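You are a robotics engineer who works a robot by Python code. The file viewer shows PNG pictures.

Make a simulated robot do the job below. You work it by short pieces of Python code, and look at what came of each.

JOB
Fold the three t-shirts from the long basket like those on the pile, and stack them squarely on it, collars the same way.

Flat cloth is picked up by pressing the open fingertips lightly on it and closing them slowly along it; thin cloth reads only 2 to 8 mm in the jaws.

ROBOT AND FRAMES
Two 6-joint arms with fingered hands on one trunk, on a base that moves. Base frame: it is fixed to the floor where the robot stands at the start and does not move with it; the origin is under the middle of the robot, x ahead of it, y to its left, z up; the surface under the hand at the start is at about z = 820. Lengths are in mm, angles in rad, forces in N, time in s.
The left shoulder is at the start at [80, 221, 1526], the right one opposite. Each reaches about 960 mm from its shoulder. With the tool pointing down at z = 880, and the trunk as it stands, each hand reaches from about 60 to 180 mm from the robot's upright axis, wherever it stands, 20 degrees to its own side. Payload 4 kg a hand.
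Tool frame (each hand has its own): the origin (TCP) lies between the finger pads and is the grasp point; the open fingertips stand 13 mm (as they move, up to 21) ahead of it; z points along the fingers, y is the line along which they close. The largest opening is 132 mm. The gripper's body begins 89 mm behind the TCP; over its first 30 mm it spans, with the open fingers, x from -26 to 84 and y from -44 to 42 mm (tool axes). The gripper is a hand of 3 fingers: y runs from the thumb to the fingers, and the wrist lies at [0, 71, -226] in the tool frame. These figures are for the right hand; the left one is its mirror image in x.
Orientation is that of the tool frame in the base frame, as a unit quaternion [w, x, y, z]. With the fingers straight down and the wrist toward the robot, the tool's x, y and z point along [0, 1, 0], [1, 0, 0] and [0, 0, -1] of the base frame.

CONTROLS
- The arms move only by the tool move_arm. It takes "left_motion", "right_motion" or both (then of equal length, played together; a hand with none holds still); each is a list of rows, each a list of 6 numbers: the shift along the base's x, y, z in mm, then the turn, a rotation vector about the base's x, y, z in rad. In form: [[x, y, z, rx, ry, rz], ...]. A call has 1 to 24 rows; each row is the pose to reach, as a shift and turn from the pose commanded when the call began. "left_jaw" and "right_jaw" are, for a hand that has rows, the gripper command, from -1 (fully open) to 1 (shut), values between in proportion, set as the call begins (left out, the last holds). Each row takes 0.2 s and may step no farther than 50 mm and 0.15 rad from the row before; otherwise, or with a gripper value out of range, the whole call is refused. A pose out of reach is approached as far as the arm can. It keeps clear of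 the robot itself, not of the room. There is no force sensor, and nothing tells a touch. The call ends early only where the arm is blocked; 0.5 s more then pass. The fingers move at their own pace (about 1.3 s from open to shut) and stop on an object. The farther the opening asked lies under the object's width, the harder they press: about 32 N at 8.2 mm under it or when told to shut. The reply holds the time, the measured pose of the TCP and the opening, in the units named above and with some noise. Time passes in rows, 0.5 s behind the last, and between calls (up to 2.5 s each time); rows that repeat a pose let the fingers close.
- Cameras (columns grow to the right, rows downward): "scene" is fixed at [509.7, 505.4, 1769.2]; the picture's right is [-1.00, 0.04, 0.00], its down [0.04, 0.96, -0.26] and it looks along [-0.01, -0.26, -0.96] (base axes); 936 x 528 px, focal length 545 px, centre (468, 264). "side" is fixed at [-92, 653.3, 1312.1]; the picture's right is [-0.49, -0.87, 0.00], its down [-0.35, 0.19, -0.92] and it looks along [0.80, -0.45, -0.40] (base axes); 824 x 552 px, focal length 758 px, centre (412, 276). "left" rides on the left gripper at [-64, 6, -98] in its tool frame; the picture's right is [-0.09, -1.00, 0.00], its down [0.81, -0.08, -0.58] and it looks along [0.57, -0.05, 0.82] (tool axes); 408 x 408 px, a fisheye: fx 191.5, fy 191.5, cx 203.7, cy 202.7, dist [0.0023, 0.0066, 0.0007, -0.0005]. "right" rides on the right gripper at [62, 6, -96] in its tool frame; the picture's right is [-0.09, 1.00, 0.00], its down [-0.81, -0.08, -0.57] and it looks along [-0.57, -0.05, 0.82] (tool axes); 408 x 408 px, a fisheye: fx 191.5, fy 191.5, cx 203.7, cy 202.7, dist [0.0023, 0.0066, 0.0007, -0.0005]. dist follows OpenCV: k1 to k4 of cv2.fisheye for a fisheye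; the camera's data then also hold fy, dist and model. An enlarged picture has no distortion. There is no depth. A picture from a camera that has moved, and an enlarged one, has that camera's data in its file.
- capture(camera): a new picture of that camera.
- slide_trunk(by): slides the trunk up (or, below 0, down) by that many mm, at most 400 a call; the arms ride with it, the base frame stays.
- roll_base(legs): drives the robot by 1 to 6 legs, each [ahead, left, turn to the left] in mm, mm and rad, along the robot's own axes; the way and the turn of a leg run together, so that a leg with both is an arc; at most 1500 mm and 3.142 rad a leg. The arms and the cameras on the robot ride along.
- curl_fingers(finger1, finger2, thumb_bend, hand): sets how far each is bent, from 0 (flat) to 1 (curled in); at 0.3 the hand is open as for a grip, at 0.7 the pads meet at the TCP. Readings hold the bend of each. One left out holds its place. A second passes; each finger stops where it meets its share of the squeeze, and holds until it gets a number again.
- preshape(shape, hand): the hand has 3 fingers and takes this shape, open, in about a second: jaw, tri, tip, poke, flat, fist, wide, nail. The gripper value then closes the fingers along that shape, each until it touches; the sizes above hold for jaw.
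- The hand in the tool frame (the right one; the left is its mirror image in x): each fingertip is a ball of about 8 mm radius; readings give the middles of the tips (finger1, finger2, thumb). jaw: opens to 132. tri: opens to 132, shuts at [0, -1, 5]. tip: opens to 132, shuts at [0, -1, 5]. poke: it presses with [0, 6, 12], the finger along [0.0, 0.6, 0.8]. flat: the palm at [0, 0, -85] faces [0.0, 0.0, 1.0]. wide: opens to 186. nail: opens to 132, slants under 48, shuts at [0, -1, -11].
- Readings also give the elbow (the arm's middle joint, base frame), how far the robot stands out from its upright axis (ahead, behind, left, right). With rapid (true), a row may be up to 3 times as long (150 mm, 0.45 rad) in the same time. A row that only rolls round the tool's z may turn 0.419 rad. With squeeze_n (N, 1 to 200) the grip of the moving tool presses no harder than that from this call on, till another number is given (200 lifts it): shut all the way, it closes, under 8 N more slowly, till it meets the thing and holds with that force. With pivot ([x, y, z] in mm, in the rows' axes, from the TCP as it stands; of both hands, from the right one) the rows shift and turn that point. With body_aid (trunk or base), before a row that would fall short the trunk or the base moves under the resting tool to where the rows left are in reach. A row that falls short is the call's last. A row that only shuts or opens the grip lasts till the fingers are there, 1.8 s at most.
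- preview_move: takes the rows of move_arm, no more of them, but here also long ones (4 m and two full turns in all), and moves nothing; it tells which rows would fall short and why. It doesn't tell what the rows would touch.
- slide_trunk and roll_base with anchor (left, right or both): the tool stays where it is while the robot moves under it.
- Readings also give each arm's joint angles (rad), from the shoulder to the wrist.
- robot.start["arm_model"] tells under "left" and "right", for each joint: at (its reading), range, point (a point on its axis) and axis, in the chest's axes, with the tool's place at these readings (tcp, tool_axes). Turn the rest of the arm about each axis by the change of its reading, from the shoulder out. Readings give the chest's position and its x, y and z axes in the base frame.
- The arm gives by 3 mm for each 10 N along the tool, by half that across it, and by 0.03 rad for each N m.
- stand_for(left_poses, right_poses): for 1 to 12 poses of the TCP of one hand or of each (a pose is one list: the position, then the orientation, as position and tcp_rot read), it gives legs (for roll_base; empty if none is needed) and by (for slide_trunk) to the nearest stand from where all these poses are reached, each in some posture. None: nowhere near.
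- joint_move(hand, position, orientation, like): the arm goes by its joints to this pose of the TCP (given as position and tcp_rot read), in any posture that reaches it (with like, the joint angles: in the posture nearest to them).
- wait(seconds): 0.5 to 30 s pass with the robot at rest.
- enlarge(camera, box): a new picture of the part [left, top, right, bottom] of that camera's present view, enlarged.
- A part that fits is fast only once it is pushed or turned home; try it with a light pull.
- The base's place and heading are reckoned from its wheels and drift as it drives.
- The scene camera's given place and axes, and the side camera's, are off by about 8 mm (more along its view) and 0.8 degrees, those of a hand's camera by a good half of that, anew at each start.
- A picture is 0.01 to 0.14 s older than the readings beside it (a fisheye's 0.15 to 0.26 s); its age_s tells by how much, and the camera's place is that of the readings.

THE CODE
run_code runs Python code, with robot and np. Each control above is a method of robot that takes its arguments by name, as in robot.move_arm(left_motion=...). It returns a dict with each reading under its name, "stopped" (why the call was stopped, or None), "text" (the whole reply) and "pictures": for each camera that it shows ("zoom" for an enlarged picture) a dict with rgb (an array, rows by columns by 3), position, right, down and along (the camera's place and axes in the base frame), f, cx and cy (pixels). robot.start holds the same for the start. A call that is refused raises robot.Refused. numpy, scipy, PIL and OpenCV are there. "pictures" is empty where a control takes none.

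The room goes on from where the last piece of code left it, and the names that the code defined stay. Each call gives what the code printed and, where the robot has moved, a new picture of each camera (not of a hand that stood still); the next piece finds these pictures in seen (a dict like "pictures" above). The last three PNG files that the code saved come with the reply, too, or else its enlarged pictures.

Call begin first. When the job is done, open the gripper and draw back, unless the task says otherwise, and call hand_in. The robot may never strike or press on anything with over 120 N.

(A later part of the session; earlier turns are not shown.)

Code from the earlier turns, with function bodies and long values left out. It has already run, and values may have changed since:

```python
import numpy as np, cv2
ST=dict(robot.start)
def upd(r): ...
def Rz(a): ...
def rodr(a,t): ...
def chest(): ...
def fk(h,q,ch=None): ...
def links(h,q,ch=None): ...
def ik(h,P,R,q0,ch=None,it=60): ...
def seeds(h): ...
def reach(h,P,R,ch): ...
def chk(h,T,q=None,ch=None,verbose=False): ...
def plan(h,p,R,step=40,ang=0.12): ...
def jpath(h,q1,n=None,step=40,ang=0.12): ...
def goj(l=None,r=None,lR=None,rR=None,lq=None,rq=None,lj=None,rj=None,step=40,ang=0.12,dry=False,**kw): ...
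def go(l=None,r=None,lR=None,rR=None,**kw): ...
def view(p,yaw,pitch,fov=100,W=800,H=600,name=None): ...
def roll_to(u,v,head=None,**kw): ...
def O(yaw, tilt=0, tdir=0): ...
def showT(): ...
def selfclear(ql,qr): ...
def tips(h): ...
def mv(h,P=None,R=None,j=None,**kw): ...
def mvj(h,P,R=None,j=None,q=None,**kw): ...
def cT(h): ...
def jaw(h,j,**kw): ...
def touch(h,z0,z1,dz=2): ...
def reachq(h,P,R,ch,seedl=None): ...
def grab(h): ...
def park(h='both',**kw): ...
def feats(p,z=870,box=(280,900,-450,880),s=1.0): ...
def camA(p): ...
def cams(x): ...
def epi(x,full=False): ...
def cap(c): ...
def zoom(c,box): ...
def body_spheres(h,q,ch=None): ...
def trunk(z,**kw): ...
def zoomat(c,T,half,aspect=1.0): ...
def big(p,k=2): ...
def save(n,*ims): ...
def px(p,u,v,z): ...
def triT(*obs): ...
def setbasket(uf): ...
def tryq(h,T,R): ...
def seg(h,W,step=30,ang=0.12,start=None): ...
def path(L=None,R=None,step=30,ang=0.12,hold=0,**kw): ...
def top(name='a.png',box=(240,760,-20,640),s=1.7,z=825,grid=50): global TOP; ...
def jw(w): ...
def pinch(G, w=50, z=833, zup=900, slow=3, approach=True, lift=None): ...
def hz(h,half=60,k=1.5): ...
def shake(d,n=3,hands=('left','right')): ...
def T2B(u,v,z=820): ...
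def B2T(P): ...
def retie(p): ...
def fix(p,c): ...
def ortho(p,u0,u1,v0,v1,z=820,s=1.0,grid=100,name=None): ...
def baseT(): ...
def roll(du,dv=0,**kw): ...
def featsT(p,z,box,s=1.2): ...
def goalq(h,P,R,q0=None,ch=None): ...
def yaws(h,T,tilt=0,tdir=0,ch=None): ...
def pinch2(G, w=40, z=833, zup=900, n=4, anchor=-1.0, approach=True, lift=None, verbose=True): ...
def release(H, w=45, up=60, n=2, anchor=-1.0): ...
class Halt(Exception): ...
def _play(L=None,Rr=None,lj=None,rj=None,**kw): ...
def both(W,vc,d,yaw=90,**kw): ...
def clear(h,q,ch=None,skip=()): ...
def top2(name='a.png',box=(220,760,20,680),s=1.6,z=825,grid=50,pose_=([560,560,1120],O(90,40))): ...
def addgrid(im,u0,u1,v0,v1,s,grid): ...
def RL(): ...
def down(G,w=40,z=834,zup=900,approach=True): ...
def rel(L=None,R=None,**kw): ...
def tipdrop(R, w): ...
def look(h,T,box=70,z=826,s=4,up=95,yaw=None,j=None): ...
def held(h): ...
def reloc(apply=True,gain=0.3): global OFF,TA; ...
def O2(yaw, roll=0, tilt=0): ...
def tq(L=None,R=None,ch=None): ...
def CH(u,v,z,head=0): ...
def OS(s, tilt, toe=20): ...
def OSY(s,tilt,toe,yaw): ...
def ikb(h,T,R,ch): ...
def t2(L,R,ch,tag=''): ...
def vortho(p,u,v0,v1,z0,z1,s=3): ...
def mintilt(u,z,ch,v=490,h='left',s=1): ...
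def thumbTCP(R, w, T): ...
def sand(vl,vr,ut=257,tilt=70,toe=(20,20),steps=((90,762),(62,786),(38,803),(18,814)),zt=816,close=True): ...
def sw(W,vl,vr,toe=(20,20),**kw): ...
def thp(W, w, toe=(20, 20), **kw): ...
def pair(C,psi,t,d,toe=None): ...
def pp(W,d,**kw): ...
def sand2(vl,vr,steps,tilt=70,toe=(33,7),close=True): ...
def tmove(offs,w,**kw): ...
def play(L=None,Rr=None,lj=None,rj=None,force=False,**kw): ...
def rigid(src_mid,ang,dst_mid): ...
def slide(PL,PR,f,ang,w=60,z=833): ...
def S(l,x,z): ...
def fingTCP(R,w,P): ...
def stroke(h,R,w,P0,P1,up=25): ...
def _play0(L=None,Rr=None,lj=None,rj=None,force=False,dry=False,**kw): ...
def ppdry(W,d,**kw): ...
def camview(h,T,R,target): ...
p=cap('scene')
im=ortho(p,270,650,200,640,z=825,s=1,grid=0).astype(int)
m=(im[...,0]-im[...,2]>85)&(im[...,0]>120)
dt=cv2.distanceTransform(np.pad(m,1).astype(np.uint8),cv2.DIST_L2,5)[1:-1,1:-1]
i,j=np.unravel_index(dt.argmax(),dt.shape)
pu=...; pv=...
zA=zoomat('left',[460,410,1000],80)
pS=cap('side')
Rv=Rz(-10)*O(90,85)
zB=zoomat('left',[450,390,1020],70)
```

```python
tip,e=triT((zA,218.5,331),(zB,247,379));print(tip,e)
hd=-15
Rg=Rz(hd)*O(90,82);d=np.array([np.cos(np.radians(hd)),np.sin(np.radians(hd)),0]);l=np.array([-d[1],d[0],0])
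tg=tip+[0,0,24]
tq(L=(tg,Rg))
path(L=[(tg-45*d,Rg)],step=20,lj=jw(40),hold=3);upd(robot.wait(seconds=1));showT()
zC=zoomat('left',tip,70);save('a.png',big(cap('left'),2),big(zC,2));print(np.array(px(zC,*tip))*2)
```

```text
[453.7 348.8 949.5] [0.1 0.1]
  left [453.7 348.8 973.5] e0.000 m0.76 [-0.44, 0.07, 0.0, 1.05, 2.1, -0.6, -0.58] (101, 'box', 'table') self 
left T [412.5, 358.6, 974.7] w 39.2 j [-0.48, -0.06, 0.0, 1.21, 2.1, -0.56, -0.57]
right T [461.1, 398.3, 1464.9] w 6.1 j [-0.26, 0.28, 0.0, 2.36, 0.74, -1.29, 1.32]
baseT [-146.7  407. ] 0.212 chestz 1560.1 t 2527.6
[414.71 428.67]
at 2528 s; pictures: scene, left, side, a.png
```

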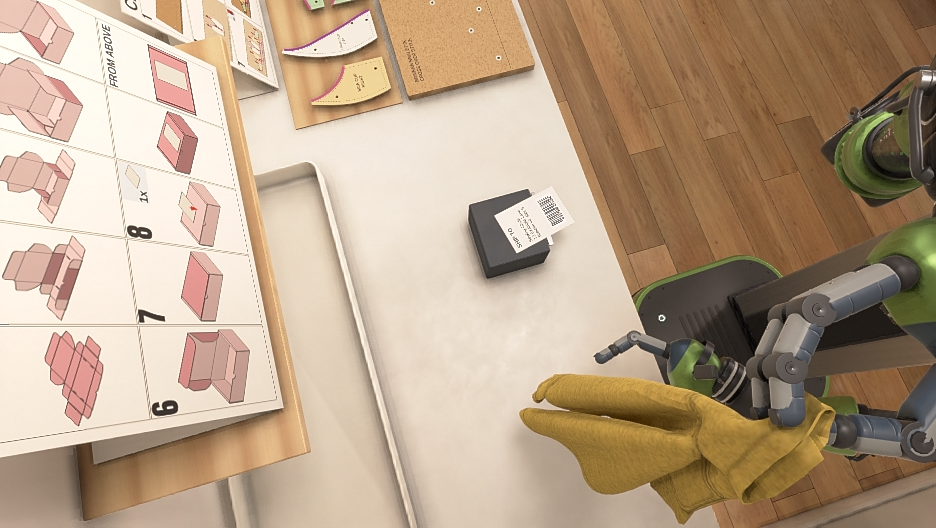

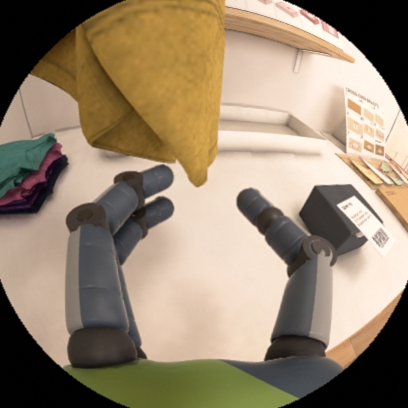

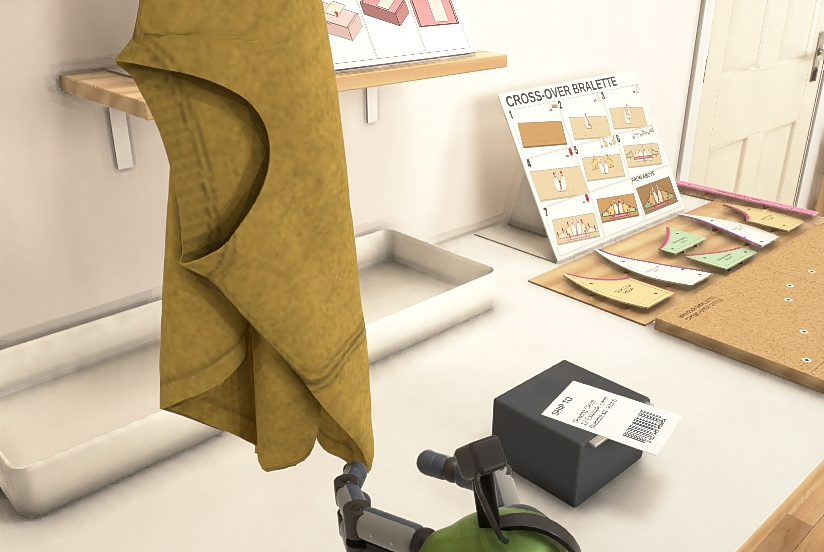

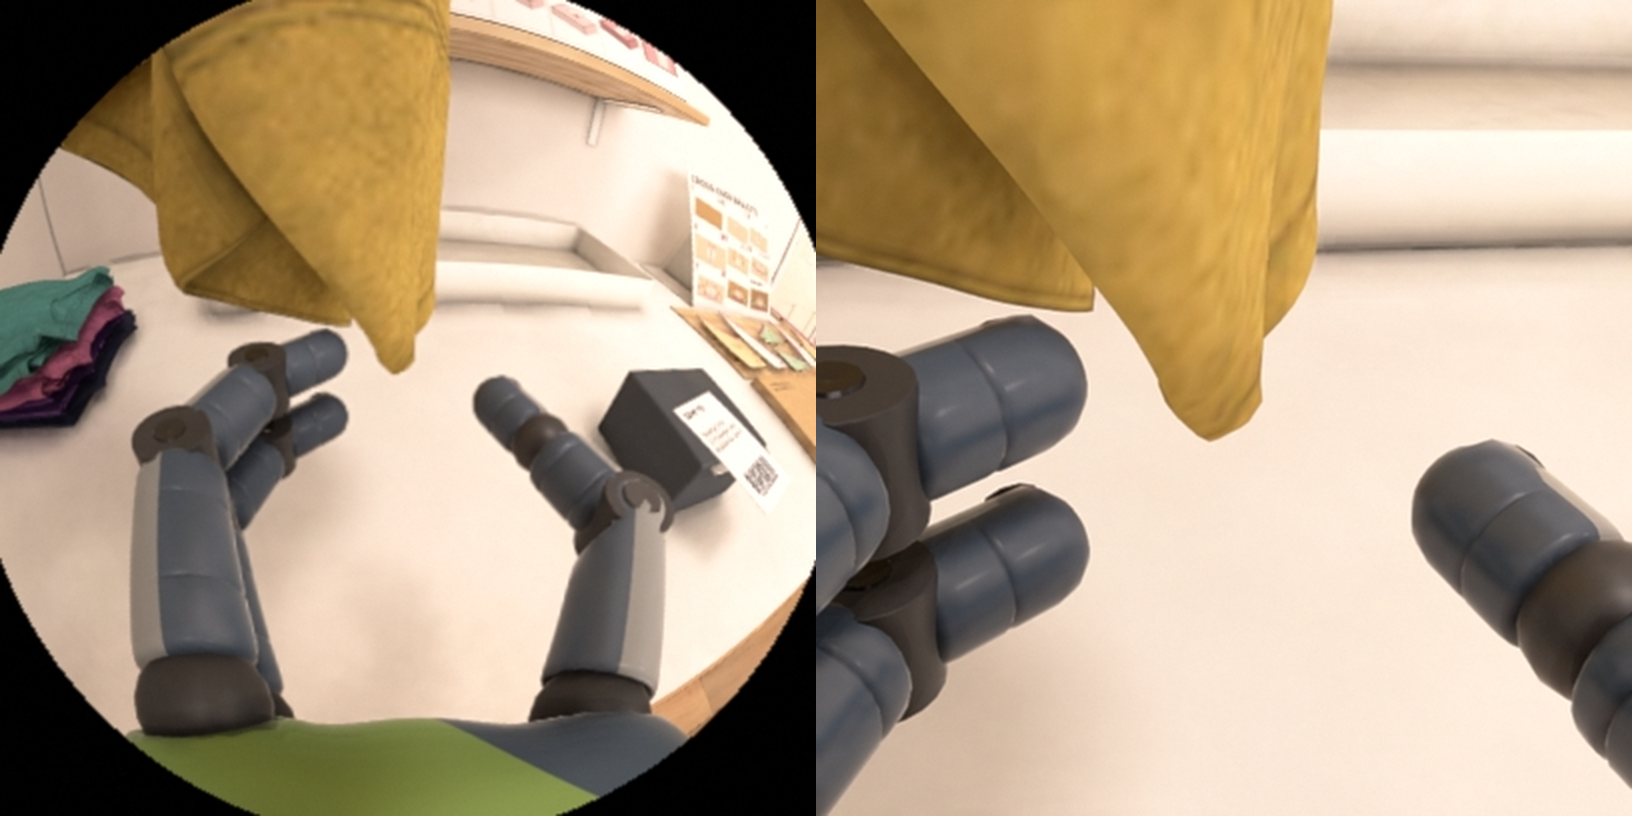

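```python
tg=tip+[0,0,23]+6*l-1*d
path(L=[(tg-30*d,Rg),(tg,Rg)],step=8,hold=2)
b=zoom('left',[110,60,330,280])['rgb']
for w in (27,14): path(L=[(tg,Rg)],lj=jw(w))
path(L=[(tg,Rg)],lj=1,hold=2);print(held('left'),ST['left_fingertips'])
save('a.png',cv2.resize(b,None,fx=2,fy=2),big(zoom('left',[110,60,330,280]),2))
```

```text
11.2 [[-11.8, 6.2, 1.6], [12.6, 6.0, 3.4], [-0.3, -5.0, 0.4]]
at 2533 s; pictures: scene, left, side, a.png
```

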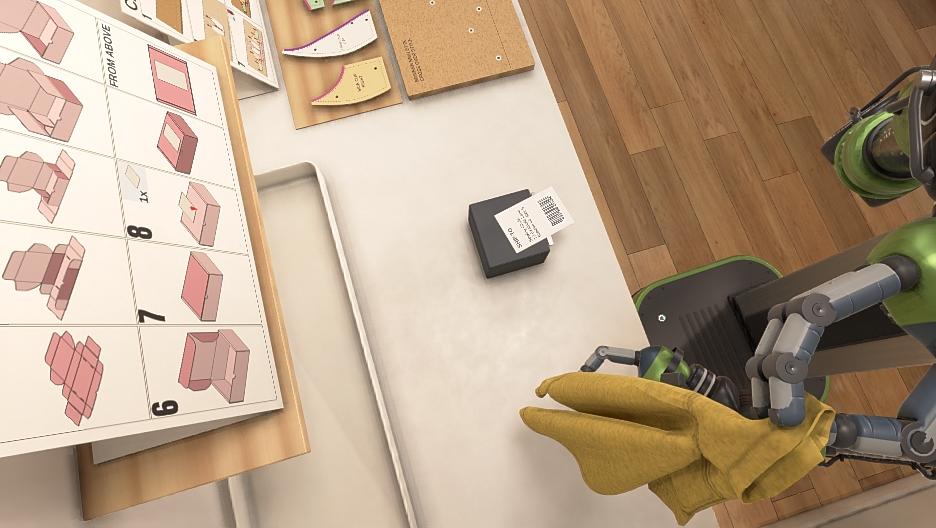

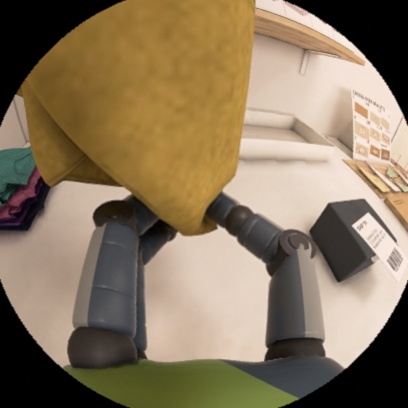

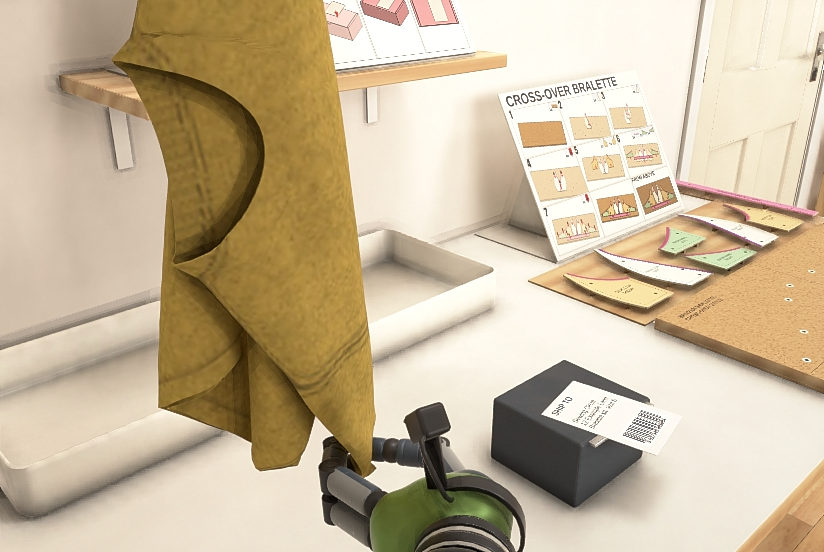

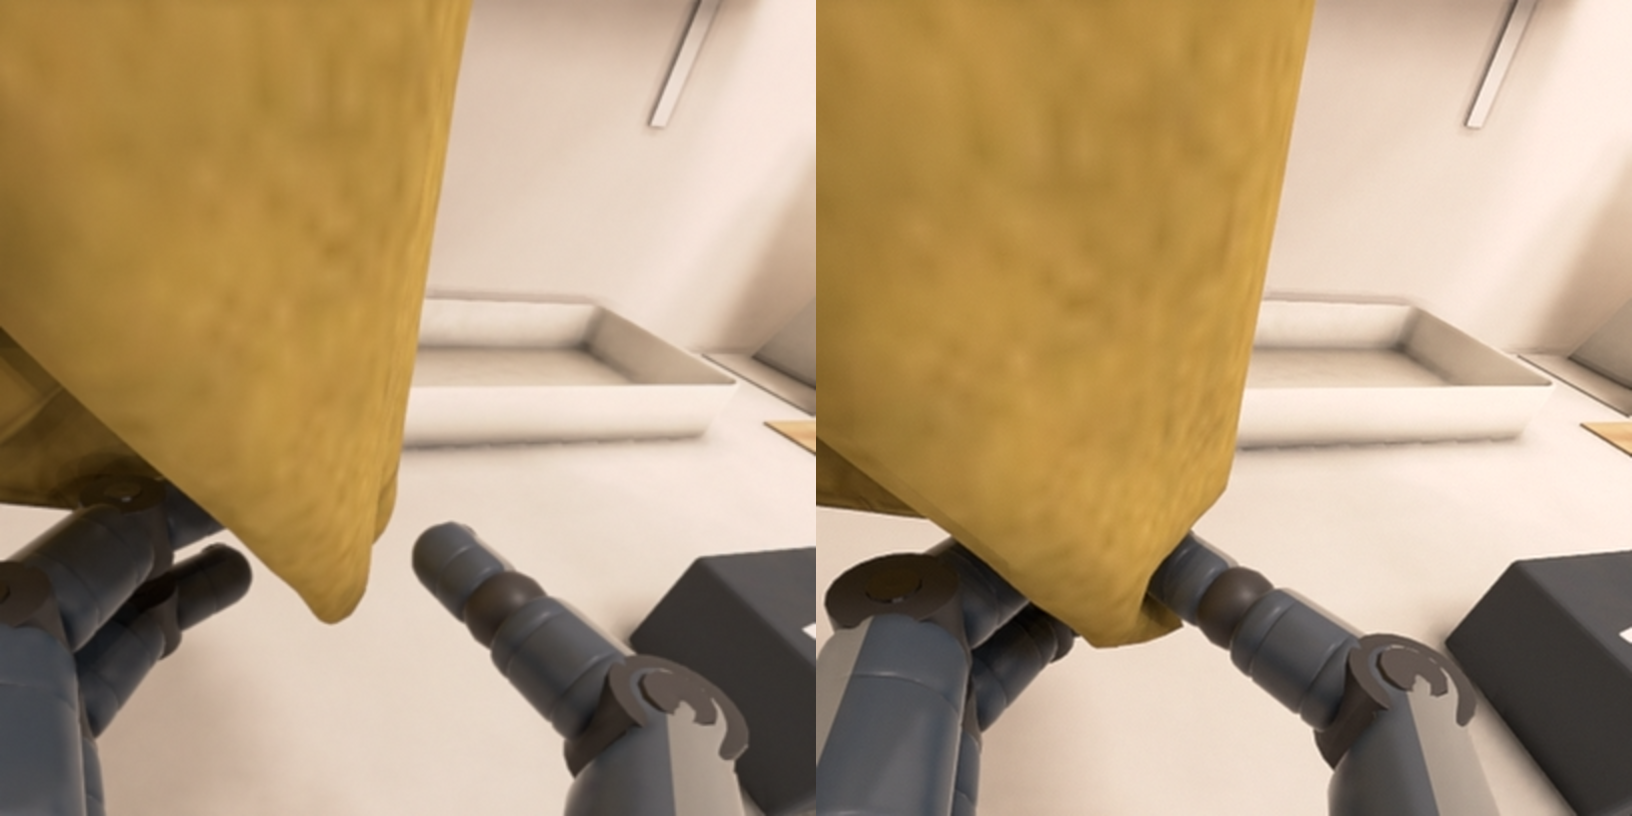

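```python
path(L=[([400,400,995],Rz(-15)*O(90,82))],step=25)
trunk(1577,anchor='both')
path(L=[([410,510,1040],Rz(-20)*O(90,80)),([460,580,1130],Rz(-15)*O(90,78)),([480,630,1250],O(90,76)),([490,645,1320],O(90,76))],
     R=[([465,370,1450],Rz(15)*O(-90,83)),([470,320,1420],Rz(10)*O(-90,80)),([480,250,1370],O(-90,78)),([490,205,1320],O(-90,76))],step=30)
upd(robot.wait(seconds=1));showT(); print(held('right'),held('left'))
```

```text
left T [489.7, 645.3, 1321.5] w 7.2 j [0.27, 0.02, 0.0, 2.19, 1.03, -1.23, 0.96]
right T [489.5, 204.9, 1321.8] w 5.9 j [0.14, 0.01, 0.0, 2.2, 0.96, -1.16, 1.0]
baseT [-146.7  407. ] 0.212 chestz 1574.8 t 2543.9
11.5 10.4
at 2544 s; pictures: scene, right, left, side
```

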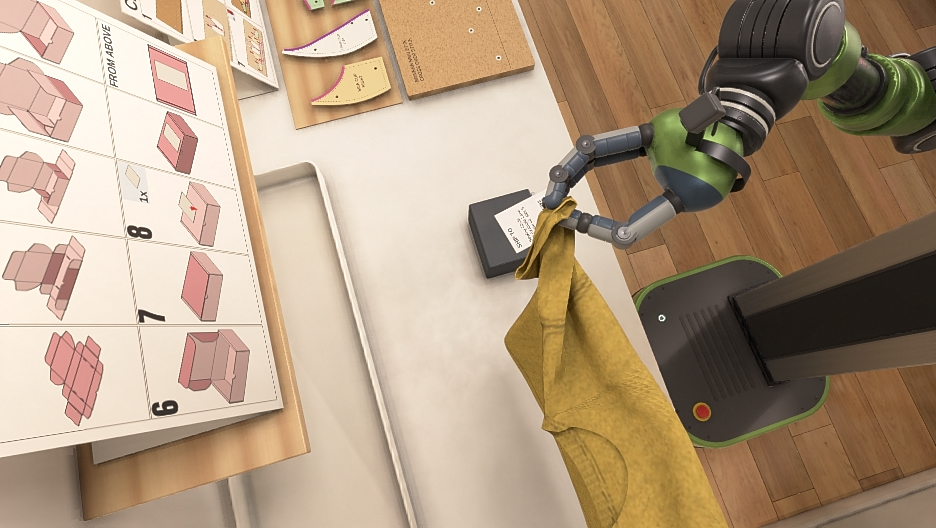

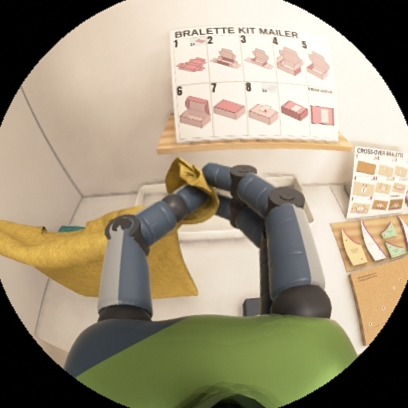

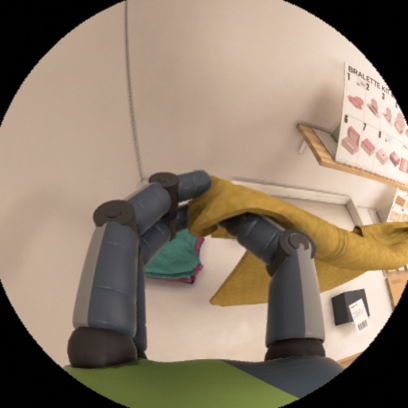

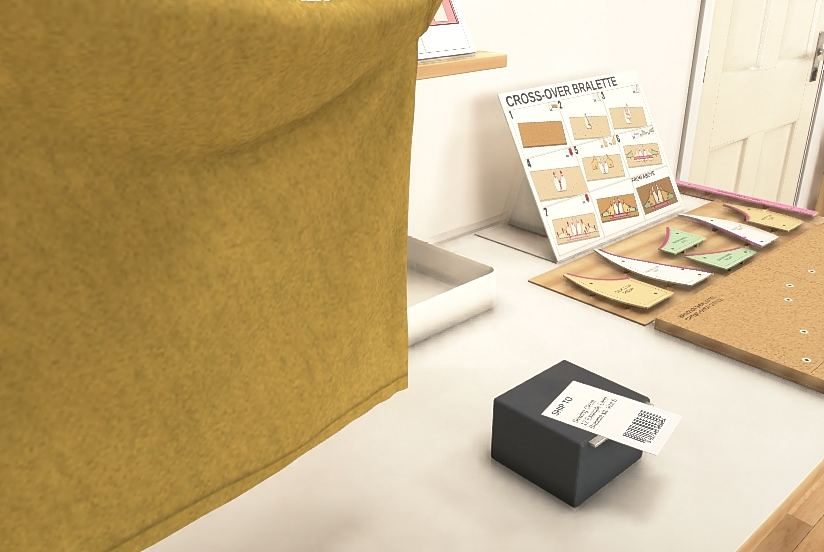

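```python
vc=430;dd=450
both([(600,1290,74),(690,1265,72)],vc,dd,step=25); upd(robot.wait(seconds=1))
both([(690,1215,70),(675,1180,70),(595,1100,70),(500,1005,70),(440,955,70)],vc,dd,step=22)
showT(); print(held('right'),held('left'))
top('a.png',box=(200,720,100,680),s=1.4)
```

```text
left T [439.8, 654.9, 955.4] w 7.3 j [0.33, -0.09, 0.0, 1.27, 1.5, -1.0, -0.07]
right T [438.5, 205.6, 955.7] w 5.9 j [0.17, -0.11, 0.0, 1.28, 1.57, -0.87, -0.08]
baseT [-146.7  407. ] 0.212 chestz 1575.8 t 2555.5
11.1 10.4
at 2556 s; pictures: scene, right, left, side, a.png
```

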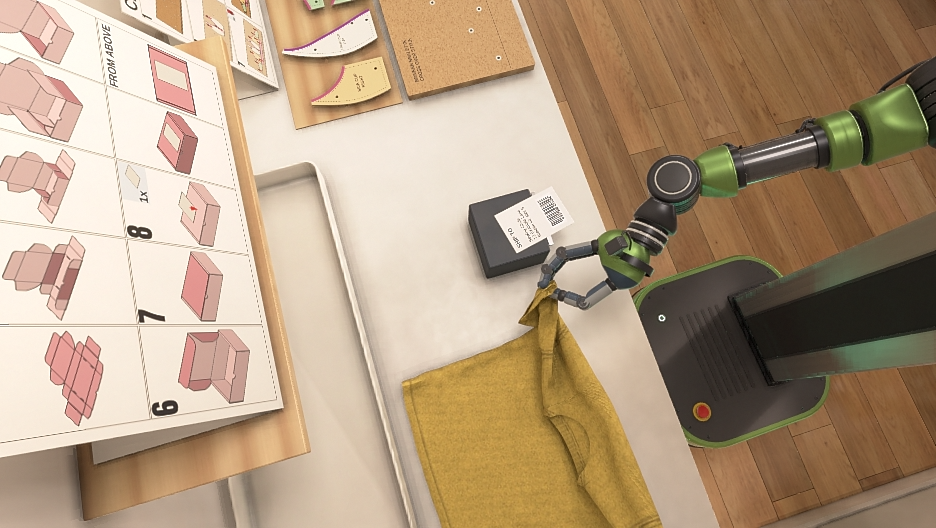

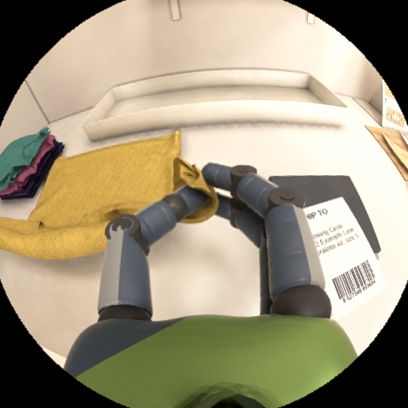

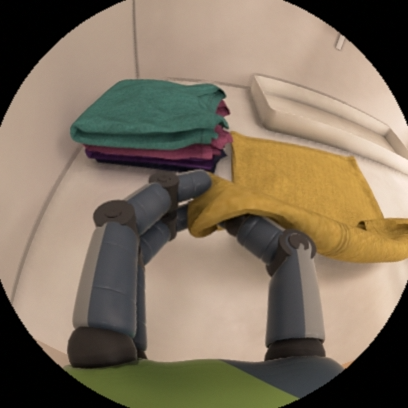

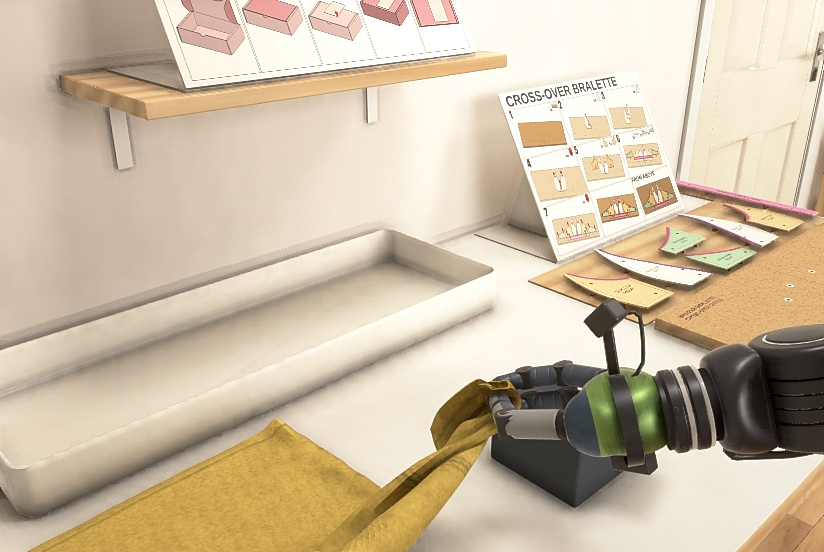

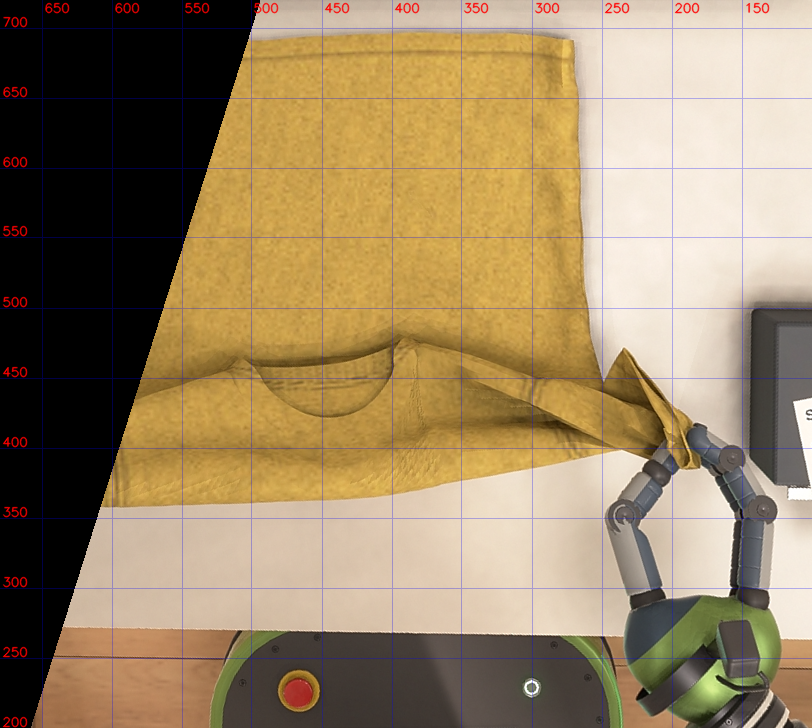

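```python
for P,R in [([360,212,930],O(-90,75)),([300,212,900],O(-90,80)),([285,212,868],O(-90,80))]:
    tq(R=(P,R))
path(L=[([360,660,930],O(90,75)),([305,660,905],O(90,78)),([288,660,870],O(90,78))],R=[([360,212,935],O(-90,75)),([303,212,908],O(-90,78)),([286,212,872],O(-90,78))],step=15)
showT(); print(held('right'),held('left'))
top('a.png',box=(200,720,100,680),s=1.4)
```

```text
right [360, 212, 930] e0.000 m0.91 [0.21, -0.24, 0.0, 1.25, 1.75, -0.93, -0.38] (18, 'knuckle', 'printer') self 
  right [300, 212, 900] e0.001 m0.88 [0.3, -0.27, 0.0, 1.07, 1.87, -1.09, -0.69] (29, 'tip', 'printer') self 
  right [285, 212, 868] e0.000 m0.82 [0.34, -0.2, 0.0, 0.86, 1.91, -1.15, -0.84] (32, 'tip', 'printer') self 
clearance (14, 'knuckle', 'printer', 'right', 7) self (228, 'elbow', 'elbow', 10) margin 0.69
left T [288.0, 660.7, 870.4] w 7.3 j [0.68, -0.19, 0.0, 0.9, 1.62, -1.32, -0.71]
right T [284.9, 213.5, 874.6] w 5.9 j [0.32, -0.26, 0.0, 0.98, 1.87, -1.11, -0.74]
baseT [-146.7  407. ] 0.212 chestz 1575.7 t 2561.1
11.1 10.4
at 2561 s; pictures: scene, right, left, side, a.png
```

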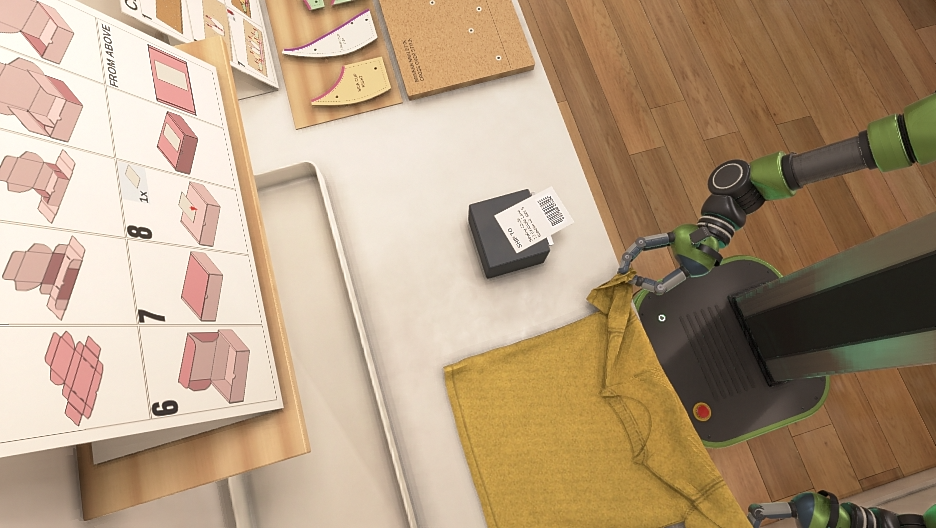

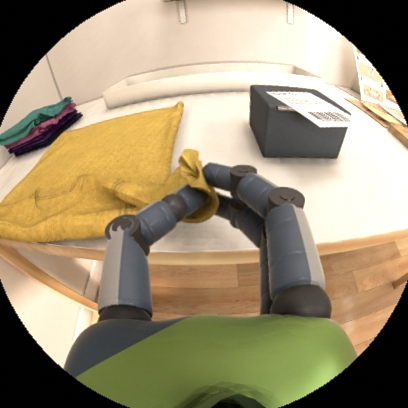

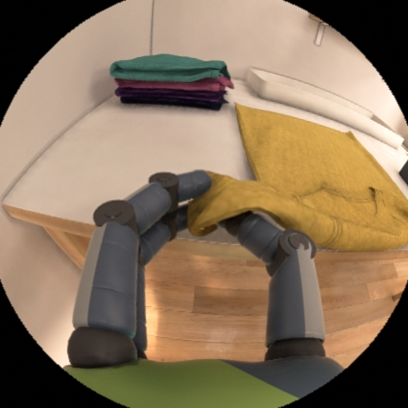

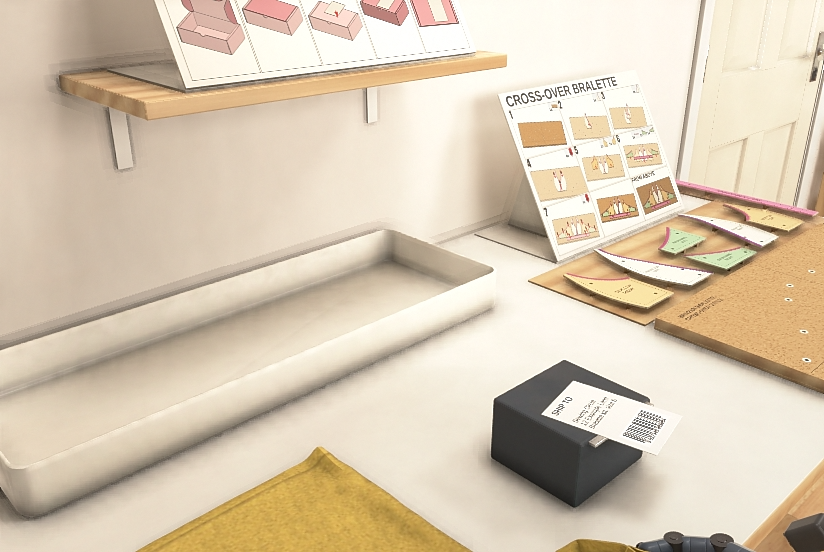

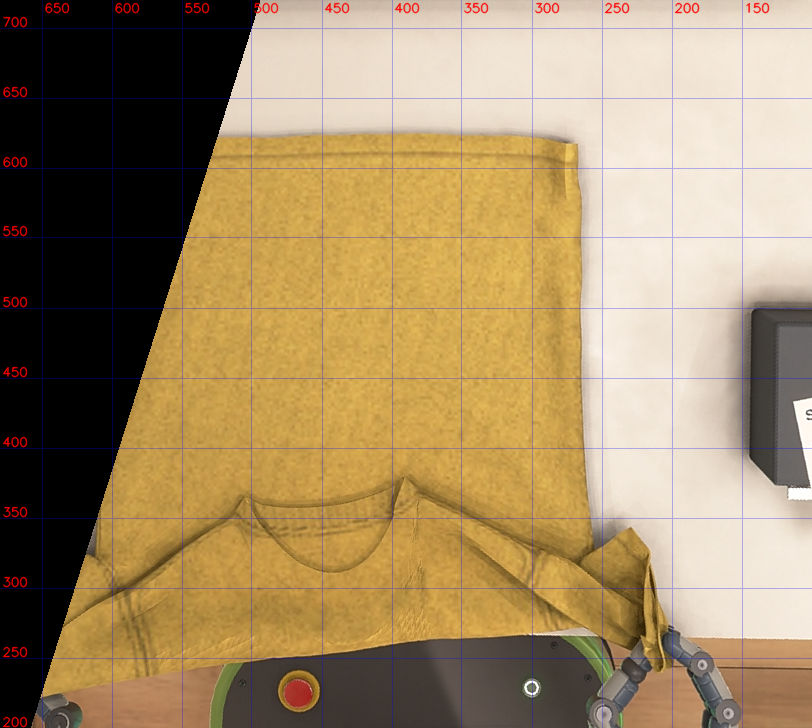

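```python
trunk(1510,anchor='both'); roll(25,8,anchor='both'); showT()
tq(L=([470,540,833],O(90,5)),R=([470,335,833],O(-90,5)))
path(L=[([318,662,866],O(90,50))],R=[([292,214,874],O(-90,50))],step=12)
rel([0,0,0],None,lj=jw(34),hold=2)
path(L=[([305,680,885],O(90,48)),([305,680,935],O(90,40)),([470,540,905],O(90,5))],step=[15,25,45])
path(L=[([470,540,852],O(90,5)),([470,540,833.5],O(90,5))],step=[30,8],lj=jw(60))
print(np.round(tips('left')[:,2]-8,1))
top('a.png',box=(200,720,100,680),s=1.4)
```

```text
left T [287.0, 660.4, 870.6] w 7.3 j [0.7, -0.35, 0.0, 1.25, 1.55, -1.33, -0.52]
right T [283.9, 213.4, 874.7] w 5.9 j [0.37, -0.4, 0.0, 1.3, 1.76, -1.1, -0.55]
baseT [-135.4  413.6] 0.202 chestz 1524.8 t 2564.2
  left [470, 540, 833] e0.000 m0.76 [-0.03, 0.45, 0.0, 0.79, 0.75, -1.23, 1.32] (49, 'fing', 'table')  right [470, 335, 833] e0.000 m0.67 [-0.16, 0.5, 0.0, 0.71, 0.76, -1.14, 1.38] (49, 'fing', 'table') self (115, 'palm', 'palm')
Traceback (most recent call last):
  File "code349", line 3, in <module>
    path(L=[([318,662,866],O(90,50))],R=[([292,214,874],O(-90,50))],step=12)
    ~~~~^^^^^^^^^^^^^^^^^^^^^^^^^^^^^^^^^^^^^^^^^^^^^^^^^^^^^^^^^^^^^^^^^^^^
  File "code34", line 15, in path
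    return play(T.get('left'),T.get('right'),**kw)
  File "code137", line 13, in play
    return _play0(L,Rr,lj,rj,force=force,**kw)
  File "code217", line 24, in _play0
    return _play(L,Rr,lj,rj,**kw)
Halt: preview (chunk 0): right hand would fall short: row 1, 2, 3, 4, 5 (row 1: the arm would meet the robot's body; short by 2.0 mm and 0.087 rad; another posture of the arm reaches the last pose; with body_aid the robot looks for a place from which the rows are in reach)
left fingertips at the last pose, as now bent (base frame): [[155.0, 706.0, 874.0
at 2564 s; pictures: scene, side
```

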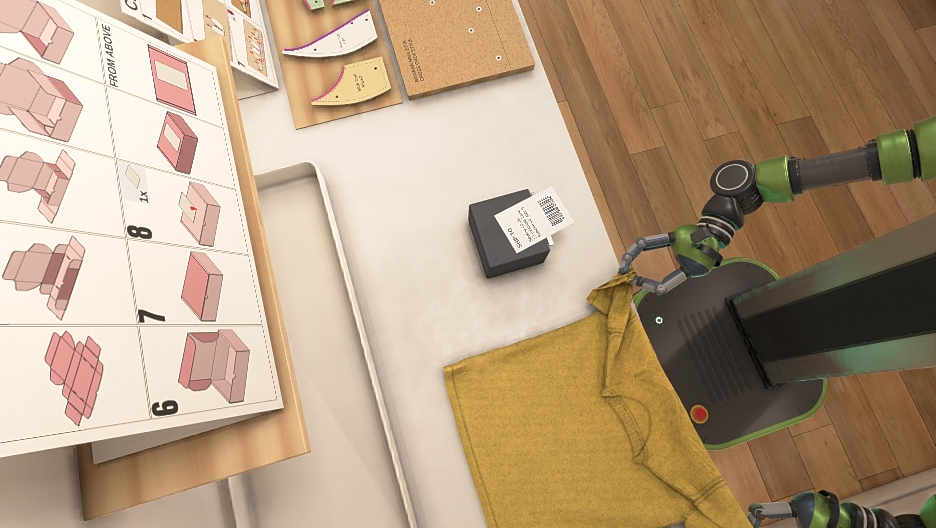

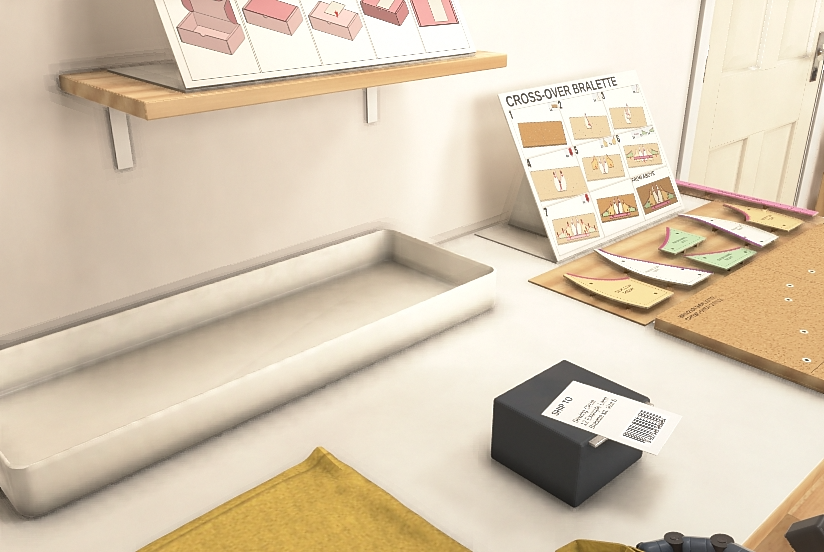

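```python
roll(-30,0,anchor='both'); showT()
tq(L=([460,540,833],O(90,8)),R=([460,335,833],O(-90,8)))
path(L=[([318,662,866],O(90,50))],R=[([294,214,876],O(-90,55))],step=12)
rel([0,0,0],None,lj=jw(34),hold=2)
path(L=[([305,680,885],O(90,48)),([305,680,935],O(90,40)),([460,540,905],O(90,8))],step=[15,25,45])
path(L=[([460,540,852],O(90,8)),([460,540,833.5],O(90,8))],step=[30,8],lj=jw(60))
print(np.round(tips('left')[:,2]-8,1))
top('a.png',box=(200,720,100,680),s=1.4)
```

```text
left T [287.4, 660.9, 871.0] w 7.3 j [0.59, -0.3, 0.0, 1.22, 1.61, -1.25, -0.5]
right T [284.6, 212.9, 874.2] w 5.9 j [0.3, -0.34, 0.0, 1.26, 1.79, -1.04, -0.53]
baseT [-165.2  417.9] 0.207 chestz 1525.4 t 2566.2
  left [460, 540, 833] e0.000 m0.70 [-0.03, 0.48, 0.0, 0.73, 0.77, -1.17, 1.27] (48, 'fing', 'table')  right [460, 335, 833] e0.000 m0.61 [-0.15, 0.53, 0.0, 0.64, 0.78, -1.08, 1.31] (48, 'fing', 'table') self (115, 'palm', 'palm')
[823.7 821.2 823.3]
at 2573 s; pictures: scene, right, left, side, a.png
```

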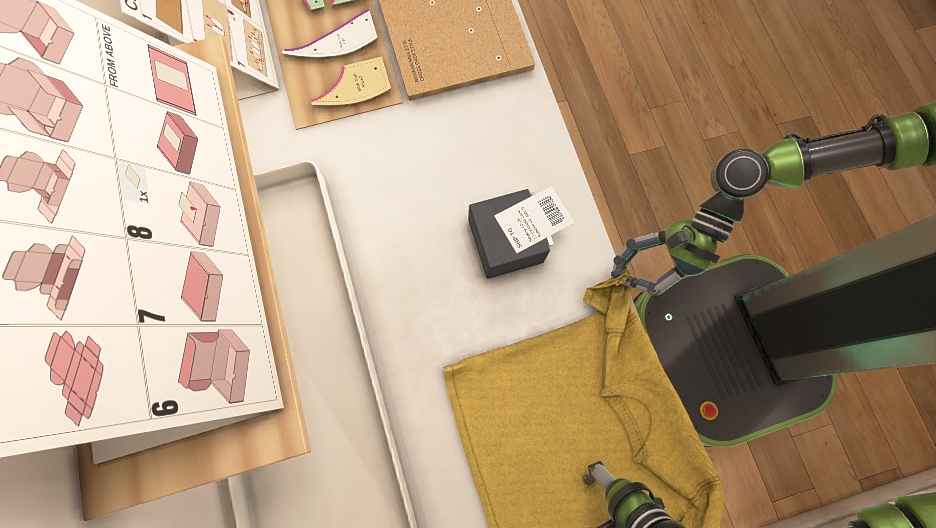

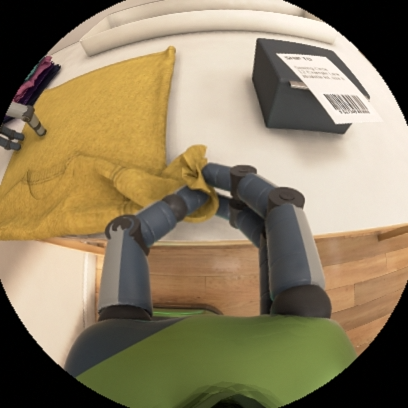

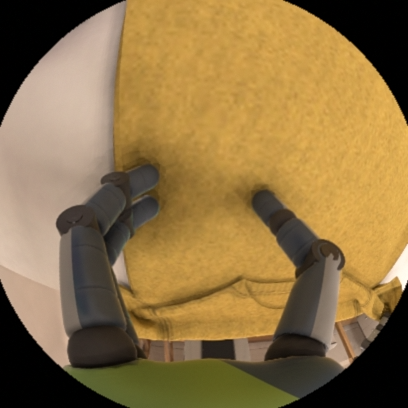

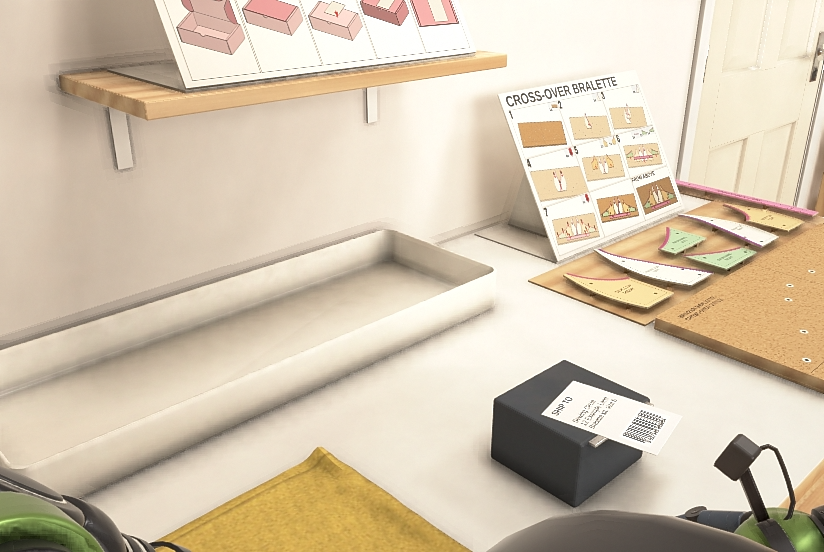

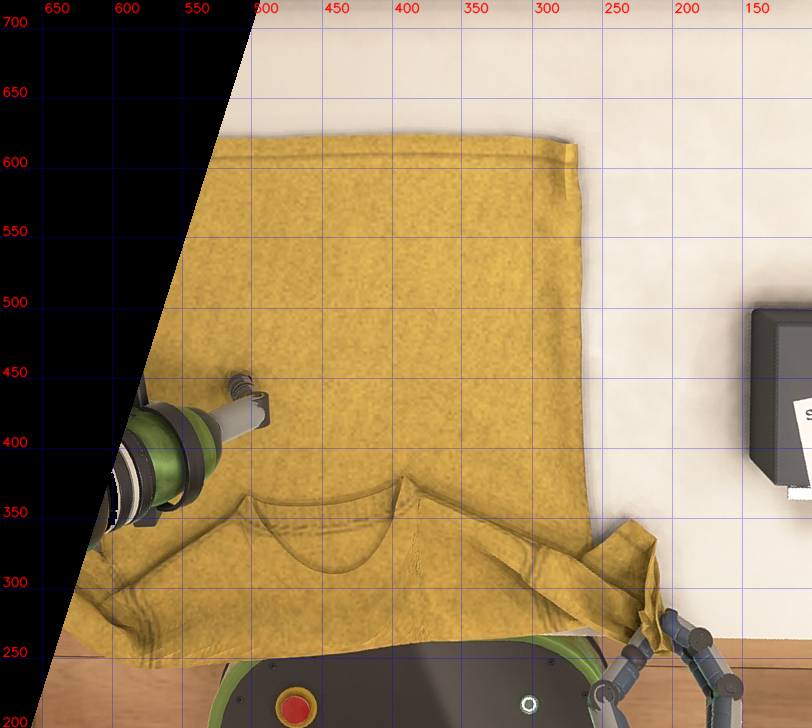

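```python
rel(None,[0,0,0],rj=jw(26),hold=2)
path(R=[([272,208,892],O(-90,52)),([275,225,945],O(-90,40)),([400,335,930],O(-90,15)),([460,335,905],O(-90,8))],step=[12,25,45,30])
path(R=[([460,335,852],O(-90,8)),([460,335,833.5],O(-90,8))],step=[30,8],rj=jw(60))
print(np.round(tips('right')[:,2]-8,1))
save('b.png',top(None,box=(200,720,100,680),s=1.2))
path(L=[([345,540,833.5],O(90,6))],R=[([345,335,833.5],O(-90,6))],step=8,hold=3)
print(np.round(tips('left')[:,2]-8,1),np.round(tips('right')[:,2]-8,1))
top('a.png',box=(200,720,100,680),s=1.2)
```

```text
[825.8 822.3 824.6]
[823.  821.6 822.8] [825.3 822.3 824. ]
at 2583 s; pictures: scene, right, left, side, b.png, a.png
```

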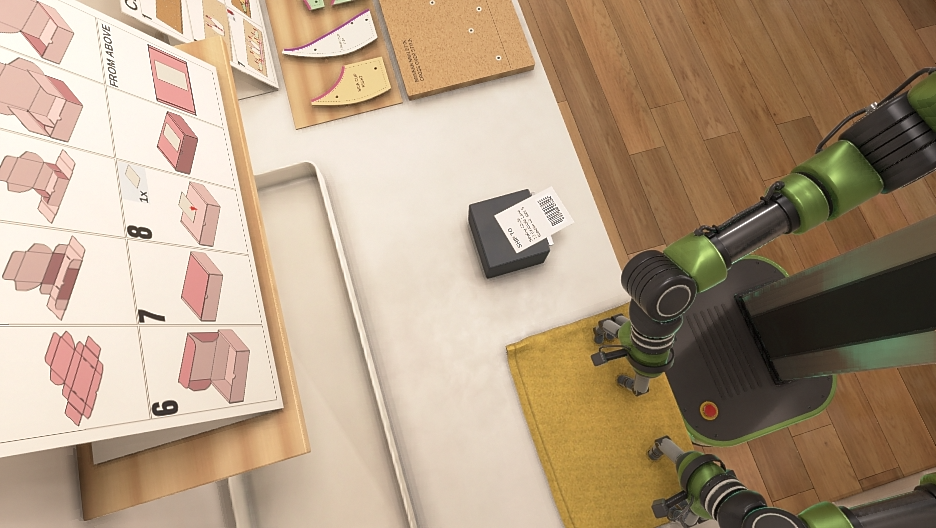

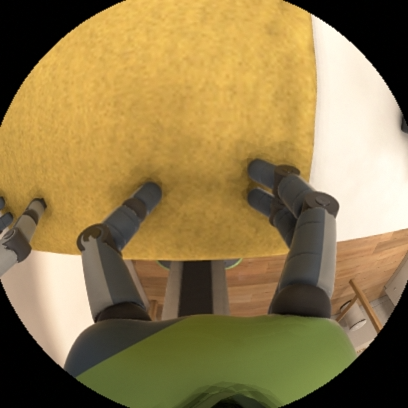

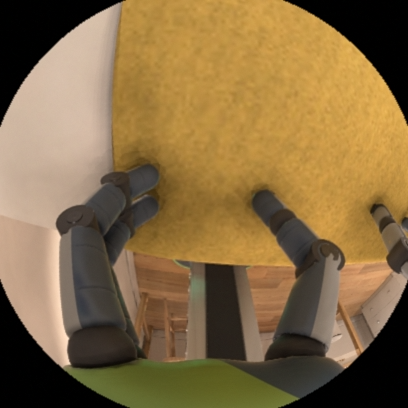

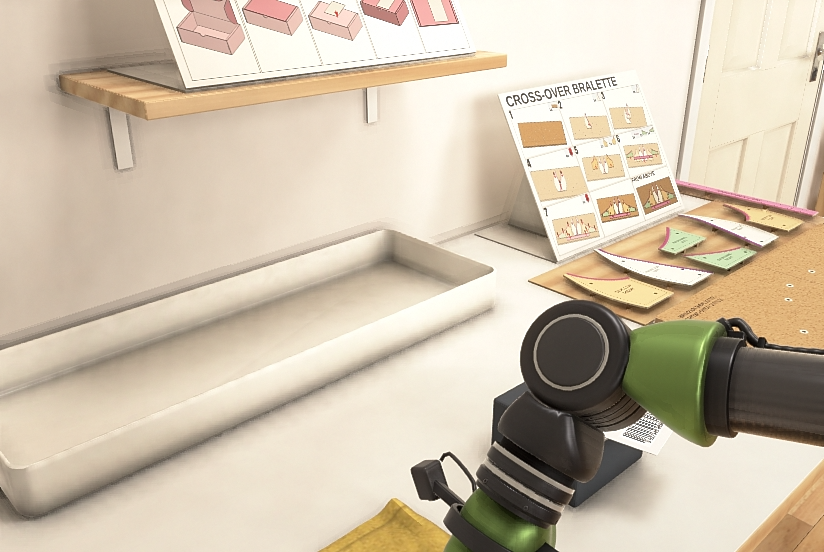

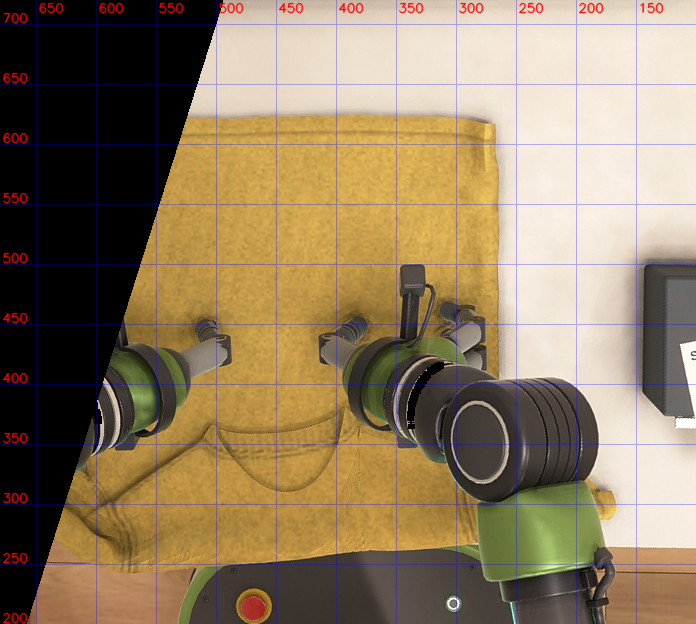

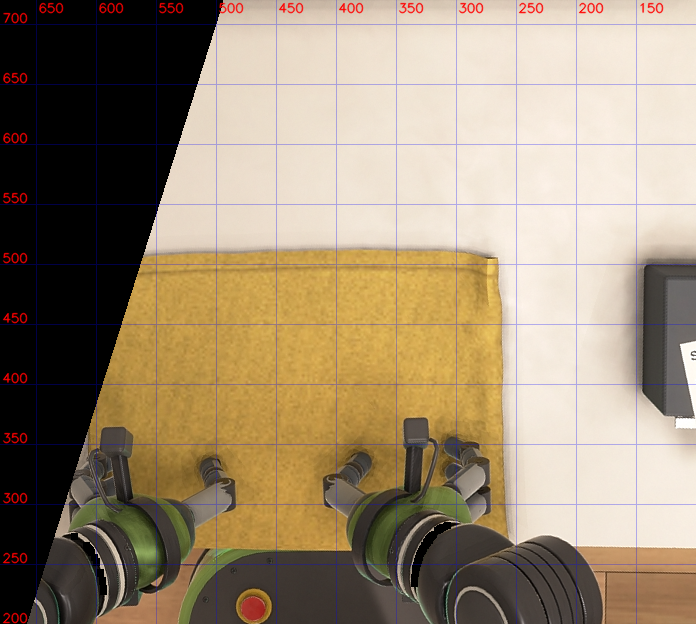

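```python
path(L=[([475,515,833.5],O(90,7))],R=[([475,310,833.5],O(-90,7))],step=8,hold=1)
save('b.png',top(None,box=(200,740,100,680),s=1.2))
roll(130,-12,anchor='both'); showT()
print(np.round(tips('left')[:,2]-8,1),np.round(tips('right')[:,2]-8,1))
path(L=[([480,514,833.5],O(90,4)),([552,503,833.5],O(90,2))],R=[([480,309,833.5],O(-90,4)),([552,298,833.5],O(-90,2))],step=8,hold=1)
top('a.png',box=(200,740,100,680),s=1.2)
```

```text
left T [473.8, 515.9, 836.6] w 59.3 j [-0.08, 0.09, 0.0, 1.32, 0.7, -1.29, 1.45]
right T [474.9, 311.8, 836.3] w 60.2 j [-0.17, 0.12, 0.0, 1.29, 0.7, -1.25, 1.5]
baseT [-37.1 401.2] 0.206 chestz 1524.2 t 2593.6
[824.4 822.7 823.6] [825.5 822.3 824. ]
at 2597 s; pictures: scene, right, left, side, b.png, a.png
```

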